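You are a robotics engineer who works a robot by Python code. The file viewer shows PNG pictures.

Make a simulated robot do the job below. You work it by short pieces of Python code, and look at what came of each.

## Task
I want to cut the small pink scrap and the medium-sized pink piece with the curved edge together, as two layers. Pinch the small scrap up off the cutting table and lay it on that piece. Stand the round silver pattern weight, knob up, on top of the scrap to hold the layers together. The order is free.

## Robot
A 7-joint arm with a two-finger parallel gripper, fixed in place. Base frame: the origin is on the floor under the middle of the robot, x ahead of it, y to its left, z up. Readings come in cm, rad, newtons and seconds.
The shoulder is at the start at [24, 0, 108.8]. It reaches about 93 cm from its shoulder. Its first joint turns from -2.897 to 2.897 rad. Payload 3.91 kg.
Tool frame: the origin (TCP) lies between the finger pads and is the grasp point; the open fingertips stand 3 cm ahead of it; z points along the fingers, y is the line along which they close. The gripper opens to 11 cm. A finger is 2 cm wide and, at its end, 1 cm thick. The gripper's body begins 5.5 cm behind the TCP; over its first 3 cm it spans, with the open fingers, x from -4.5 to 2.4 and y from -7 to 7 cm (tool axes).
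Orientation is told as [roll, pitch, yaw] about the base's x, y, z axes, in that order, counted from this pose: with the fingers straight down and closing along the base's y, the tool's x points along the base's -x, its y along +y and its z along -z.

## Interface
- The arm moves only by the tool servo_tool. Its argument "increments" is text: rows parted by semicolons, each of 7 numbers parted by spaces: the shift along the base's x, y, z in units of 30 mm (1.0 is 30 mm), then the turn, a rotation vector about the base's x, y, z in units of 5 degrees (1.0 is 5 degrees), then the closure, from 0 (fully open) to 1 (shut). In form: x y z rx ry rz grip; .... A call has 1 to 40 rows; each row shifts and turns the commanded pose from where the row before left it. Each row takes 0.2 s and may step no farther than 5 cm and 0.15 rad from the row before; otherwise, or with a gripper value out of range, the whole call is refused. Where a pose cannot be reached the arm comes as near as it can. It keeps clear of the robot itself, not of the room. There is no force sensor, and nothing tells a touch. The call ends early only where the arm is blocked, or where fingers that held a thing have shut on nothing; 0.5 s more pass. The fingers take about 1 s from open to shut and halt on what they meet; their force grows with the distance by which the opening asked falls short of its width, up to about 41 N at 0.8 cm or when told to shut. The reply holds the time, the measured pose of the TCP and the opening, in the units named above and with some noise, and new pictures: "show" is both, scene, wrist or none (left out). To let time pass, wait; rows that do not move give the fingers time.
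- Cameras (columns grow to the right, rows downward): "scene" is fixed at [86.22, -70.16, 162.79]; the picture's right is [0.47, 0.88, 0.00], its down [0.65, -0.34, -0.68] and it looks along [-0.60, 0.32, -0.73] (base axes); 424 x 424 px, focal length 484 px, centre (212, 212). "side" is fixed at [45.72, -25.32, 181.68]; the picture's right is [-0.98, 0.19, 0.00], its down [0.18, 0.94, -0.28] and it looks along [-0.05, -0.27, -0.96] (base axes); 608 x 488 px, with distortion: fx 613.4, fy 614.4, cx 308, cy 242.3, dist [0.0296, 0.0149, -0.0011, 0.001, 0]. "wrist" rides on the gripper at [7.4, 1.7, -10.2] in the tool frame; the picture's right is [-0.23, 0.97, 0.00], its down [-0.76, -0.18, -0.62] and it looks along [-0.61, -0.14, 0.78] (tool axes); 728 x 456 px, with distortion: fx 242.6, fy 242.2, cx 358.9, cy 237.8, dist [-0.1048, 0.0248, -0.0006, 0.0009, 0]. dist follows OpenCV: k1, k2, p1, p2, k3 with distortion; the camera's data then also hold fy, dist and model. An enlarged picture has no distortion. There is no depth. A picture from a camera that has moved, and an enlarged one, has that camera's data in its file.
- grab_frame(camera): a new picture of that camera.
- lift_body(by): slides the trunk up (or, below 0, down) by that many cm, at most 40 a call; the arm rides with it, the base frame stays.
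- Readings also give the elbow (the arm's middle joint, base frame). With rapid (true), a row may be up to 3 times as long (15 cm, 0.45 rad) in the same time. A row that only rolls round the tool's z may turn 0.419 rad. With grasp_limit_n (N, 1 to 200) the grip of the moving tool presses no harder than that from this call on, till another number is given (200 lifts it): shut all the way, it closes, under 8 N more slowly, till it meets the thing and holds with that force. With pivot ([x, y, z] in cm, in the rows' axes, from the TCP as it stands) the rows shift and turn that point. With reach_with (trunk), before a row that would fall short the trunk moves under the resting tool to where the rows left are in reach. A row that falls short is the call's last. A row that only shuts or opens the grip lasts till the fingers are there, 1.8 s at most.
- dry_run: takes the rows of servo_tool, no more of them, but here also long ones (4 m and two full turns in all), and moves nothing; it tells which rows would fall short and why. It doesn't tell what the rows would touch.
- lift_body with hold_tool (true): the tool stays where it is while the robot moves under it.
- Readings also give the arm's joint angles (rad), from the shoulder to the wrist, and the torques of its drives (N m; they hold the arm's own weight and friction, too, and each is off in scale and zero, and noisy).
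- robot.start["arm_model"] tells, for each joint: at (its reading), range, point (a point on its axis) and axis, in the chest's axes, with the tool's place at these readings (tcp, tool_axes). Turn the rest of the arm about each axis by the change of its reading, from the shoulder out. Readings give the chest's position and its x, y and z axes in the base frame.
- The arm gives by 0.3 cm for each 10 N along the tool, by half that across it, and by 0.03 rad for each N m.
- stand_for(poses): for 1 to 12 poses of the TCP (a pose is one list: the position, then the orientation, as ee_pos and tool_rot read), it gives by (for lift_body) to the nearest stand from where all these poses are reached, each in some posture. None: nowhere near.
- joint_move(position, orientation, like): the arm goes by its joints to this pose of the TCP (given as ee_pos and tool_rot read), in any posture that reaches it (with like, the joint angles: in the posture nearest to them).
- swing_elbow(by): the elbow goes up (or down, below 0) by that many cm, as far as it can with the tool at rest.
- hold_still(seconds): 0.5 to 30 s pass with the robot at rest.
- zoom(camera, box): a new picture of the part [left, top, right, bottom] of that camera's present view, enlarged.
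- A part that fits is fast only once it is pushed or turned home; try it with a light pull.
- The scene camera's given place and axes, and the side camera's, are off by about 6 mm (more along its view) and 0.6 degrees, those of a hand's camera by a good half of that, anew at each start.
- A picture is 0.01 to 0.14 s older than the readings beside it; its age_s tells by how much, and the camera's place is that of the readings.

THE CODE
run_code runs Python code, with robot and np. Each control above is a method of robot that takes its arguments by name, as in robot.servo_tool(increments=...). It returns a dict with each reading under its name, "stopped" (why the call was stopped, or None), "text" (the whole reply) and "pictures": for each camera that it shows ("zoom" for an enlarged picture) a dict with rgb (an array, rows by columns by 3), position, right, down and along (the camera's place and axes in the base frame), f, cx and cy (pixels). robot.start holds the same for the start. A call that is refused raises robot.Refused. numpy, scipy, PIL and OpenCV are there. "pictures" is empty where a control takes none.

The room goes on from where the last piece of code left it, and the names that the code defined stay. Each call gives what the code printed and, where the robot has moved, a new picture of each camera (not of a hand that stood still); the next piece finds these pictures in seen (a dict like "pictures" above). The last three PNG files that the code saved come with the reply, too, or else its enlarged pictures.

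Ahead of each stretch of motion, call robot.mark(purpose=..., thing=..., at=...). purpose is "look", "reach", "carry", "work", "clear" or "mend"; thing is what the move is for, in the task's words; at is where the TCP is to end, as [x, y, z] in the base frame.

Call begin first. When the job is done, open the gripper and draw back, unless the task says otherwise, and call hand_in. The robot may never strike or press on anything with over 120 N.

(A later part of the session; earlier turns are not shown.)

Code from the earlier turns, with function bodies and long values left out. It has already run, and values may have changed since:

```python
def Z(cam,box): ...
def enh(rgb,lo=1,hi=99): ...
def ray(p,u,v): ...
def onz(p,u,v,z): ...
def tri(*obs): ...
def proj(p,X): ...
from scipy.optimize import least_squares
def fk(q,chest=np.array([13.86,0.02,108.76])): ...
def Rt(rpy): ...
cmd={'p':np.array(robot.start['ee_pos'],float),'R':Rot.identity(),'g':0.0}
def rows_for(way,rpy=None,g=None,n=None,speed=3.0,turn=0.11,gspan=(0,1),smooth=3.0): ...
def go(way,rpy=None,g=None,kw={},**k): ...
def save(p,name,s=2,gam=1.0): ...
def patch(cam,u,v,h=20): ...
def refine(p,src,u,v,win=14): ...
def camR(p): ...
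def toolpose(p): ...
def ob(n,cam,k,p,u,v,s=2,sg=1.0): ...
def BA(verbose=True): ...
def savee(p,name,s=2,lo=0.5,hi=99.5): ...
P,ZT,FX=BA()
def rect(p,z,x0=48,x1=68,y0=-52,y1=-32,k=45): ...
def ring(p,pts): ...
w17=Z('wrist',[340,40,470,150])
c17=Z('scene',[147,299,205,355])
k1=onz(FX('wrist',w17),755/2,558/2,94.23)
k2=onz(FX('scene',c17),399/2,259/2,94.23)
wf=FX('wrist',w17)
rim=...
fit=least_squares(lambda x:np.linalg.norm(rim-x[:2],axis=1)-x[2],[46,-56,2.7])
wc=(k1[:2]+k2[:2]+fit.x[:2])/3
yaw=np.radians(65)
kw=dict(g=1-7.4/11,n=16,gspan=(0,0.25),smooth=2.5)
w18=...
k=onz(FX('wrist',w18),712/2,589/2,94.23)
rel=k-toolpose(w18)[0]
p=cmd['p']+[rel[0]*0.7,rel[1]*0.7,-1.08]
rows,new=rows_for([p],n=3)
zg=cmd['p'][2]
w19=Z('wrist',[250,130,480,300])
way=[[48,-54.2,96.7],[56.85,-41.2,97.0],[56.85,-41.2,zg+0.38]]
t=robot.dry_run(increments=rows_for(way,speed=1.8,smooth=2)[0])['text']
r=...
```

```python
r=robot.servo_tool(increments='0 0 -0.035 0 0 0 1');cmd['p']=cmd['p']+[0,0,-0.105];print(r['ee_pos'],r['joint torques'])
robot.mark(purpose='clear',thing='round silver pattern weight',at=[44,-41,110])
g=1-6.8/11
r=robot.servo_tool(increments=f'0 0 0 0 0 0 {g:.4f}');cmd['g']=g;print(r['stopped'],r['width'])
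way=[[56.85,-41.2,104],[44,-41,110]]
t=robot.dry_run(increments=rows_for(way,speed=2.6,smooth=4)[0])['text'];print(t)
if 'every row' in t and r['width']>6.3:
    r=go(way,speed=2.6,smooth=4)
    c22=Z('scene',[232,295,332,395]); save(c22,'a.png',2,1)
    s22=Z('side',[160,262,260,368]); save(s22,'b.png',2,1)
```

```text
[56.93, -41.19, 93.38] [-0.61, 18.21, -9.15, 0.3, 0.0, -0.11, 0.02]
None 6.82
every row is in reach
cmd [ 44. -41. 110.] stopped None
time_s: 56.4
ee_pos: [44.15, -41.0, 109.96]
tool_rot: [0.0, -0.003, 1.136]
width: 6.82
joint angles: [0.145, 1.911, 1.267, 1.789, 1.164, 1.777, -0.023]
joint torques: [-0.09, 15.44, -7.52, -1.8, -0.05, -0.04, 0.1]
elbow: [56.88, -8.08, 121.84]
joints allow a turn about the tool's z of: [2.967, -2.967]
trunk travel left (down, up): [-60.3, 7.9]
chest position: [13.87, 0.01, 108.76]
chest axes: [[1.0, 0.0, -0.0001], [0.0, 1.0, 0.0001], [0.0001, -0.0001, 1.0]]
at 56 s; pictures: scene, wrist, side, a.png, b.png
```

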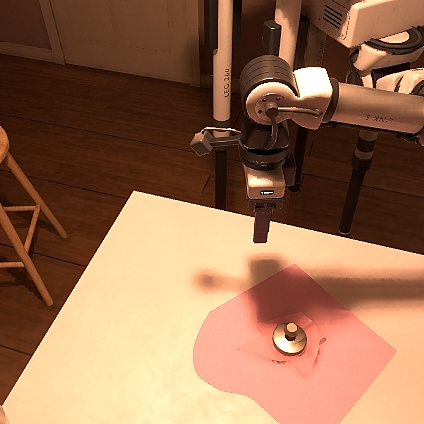

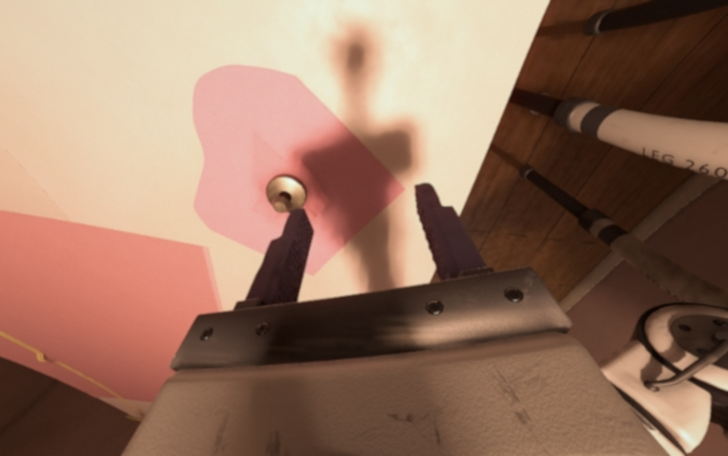

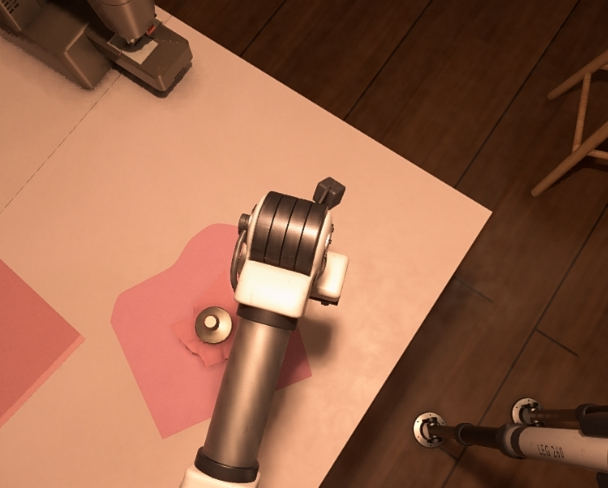

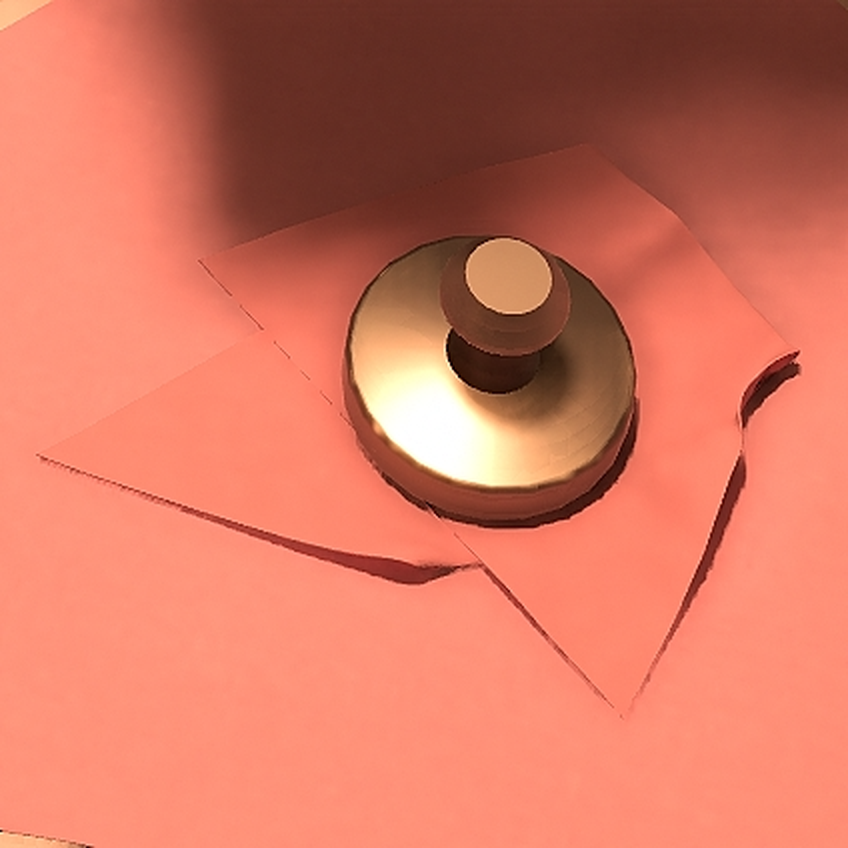

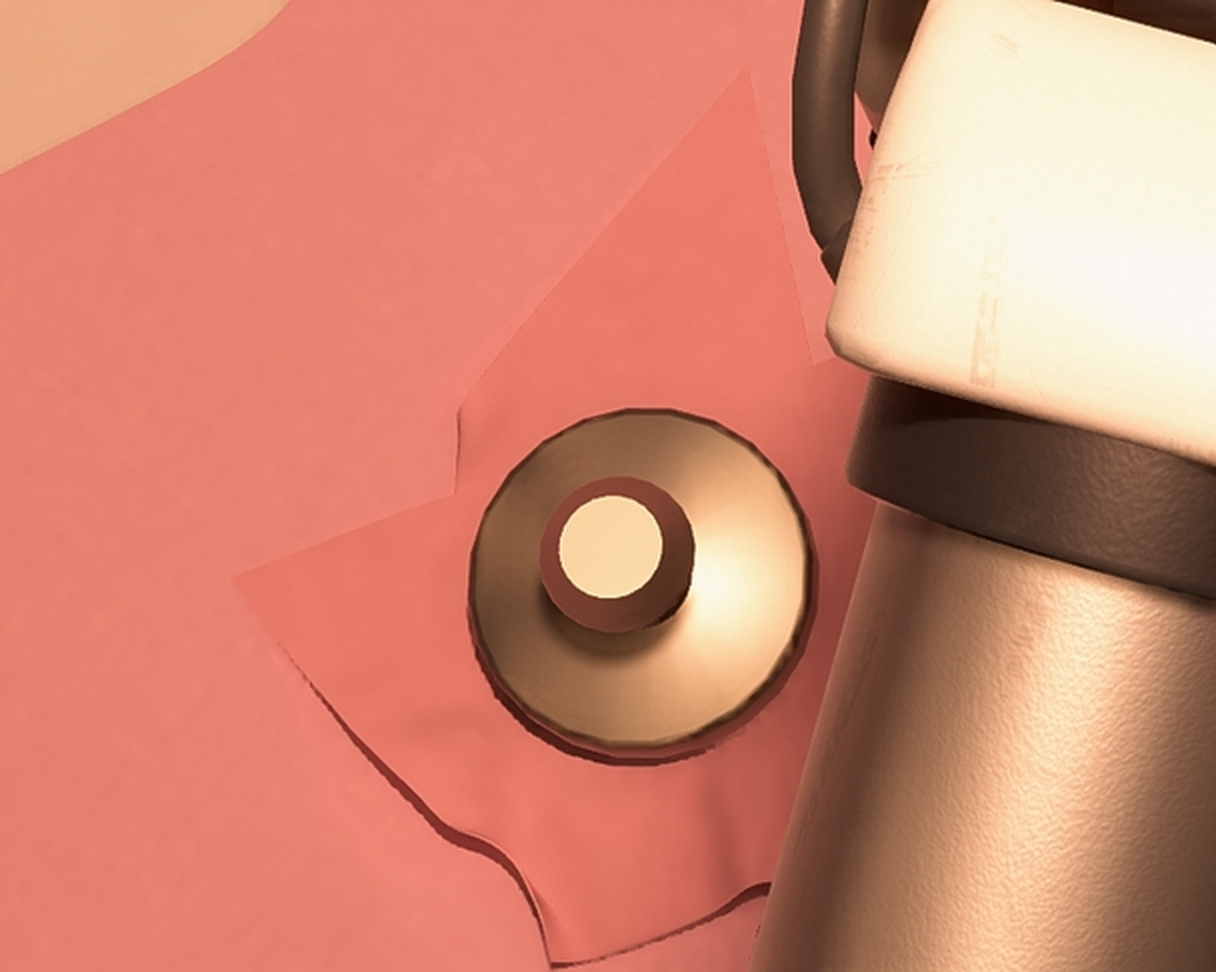

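```python
sf=FX('side',s22);cf=FX('scene',c22)
kt,e=tri((sf,610/2,546/2),(cf,509/2,276/2));print('knob top',kt,e)
rim=np.array([onz(sf,u/2,v/2,kt[2]-3.15)[:2] for u,v in [(470,580),(640,407),(812,570),(640,750),(520,462),(765,460)]])
f=least_squares(lambda x:np.linalg.norm(rim-x[:2],axis=1)-x[2],[56,-41,2.7]).x
print('base',f,'tilt deg',np.degrees(np.arctan(np.linalg.norm(f[:2]-kt[:2])/3.15)))
print('piece corners now',onz(FX('side',seen['side']),311,376,89.95),onz(FX('side',seen['side']),163,438,89.95),'were',P['p1'],P['p2'])
```

```text
knob top [ 56.81 -41.31  94.41] [np.float64(0.0015341790168638186), np.float64(0.0015341790168552976)]
base [ 56.81 -41.28   2.75] tilt deg 0.4772521063786557
piece corners now [ 44.01 -31.44  89.95] [ 66.33 -26.92  89.95] were [ 43.76 -31.48  89.97] [ 66.56 -26.67  89.94]
at 56 s; pictures: none, as the robot has not moved
```

Request:
hand_in()

```text
Handed in.
```

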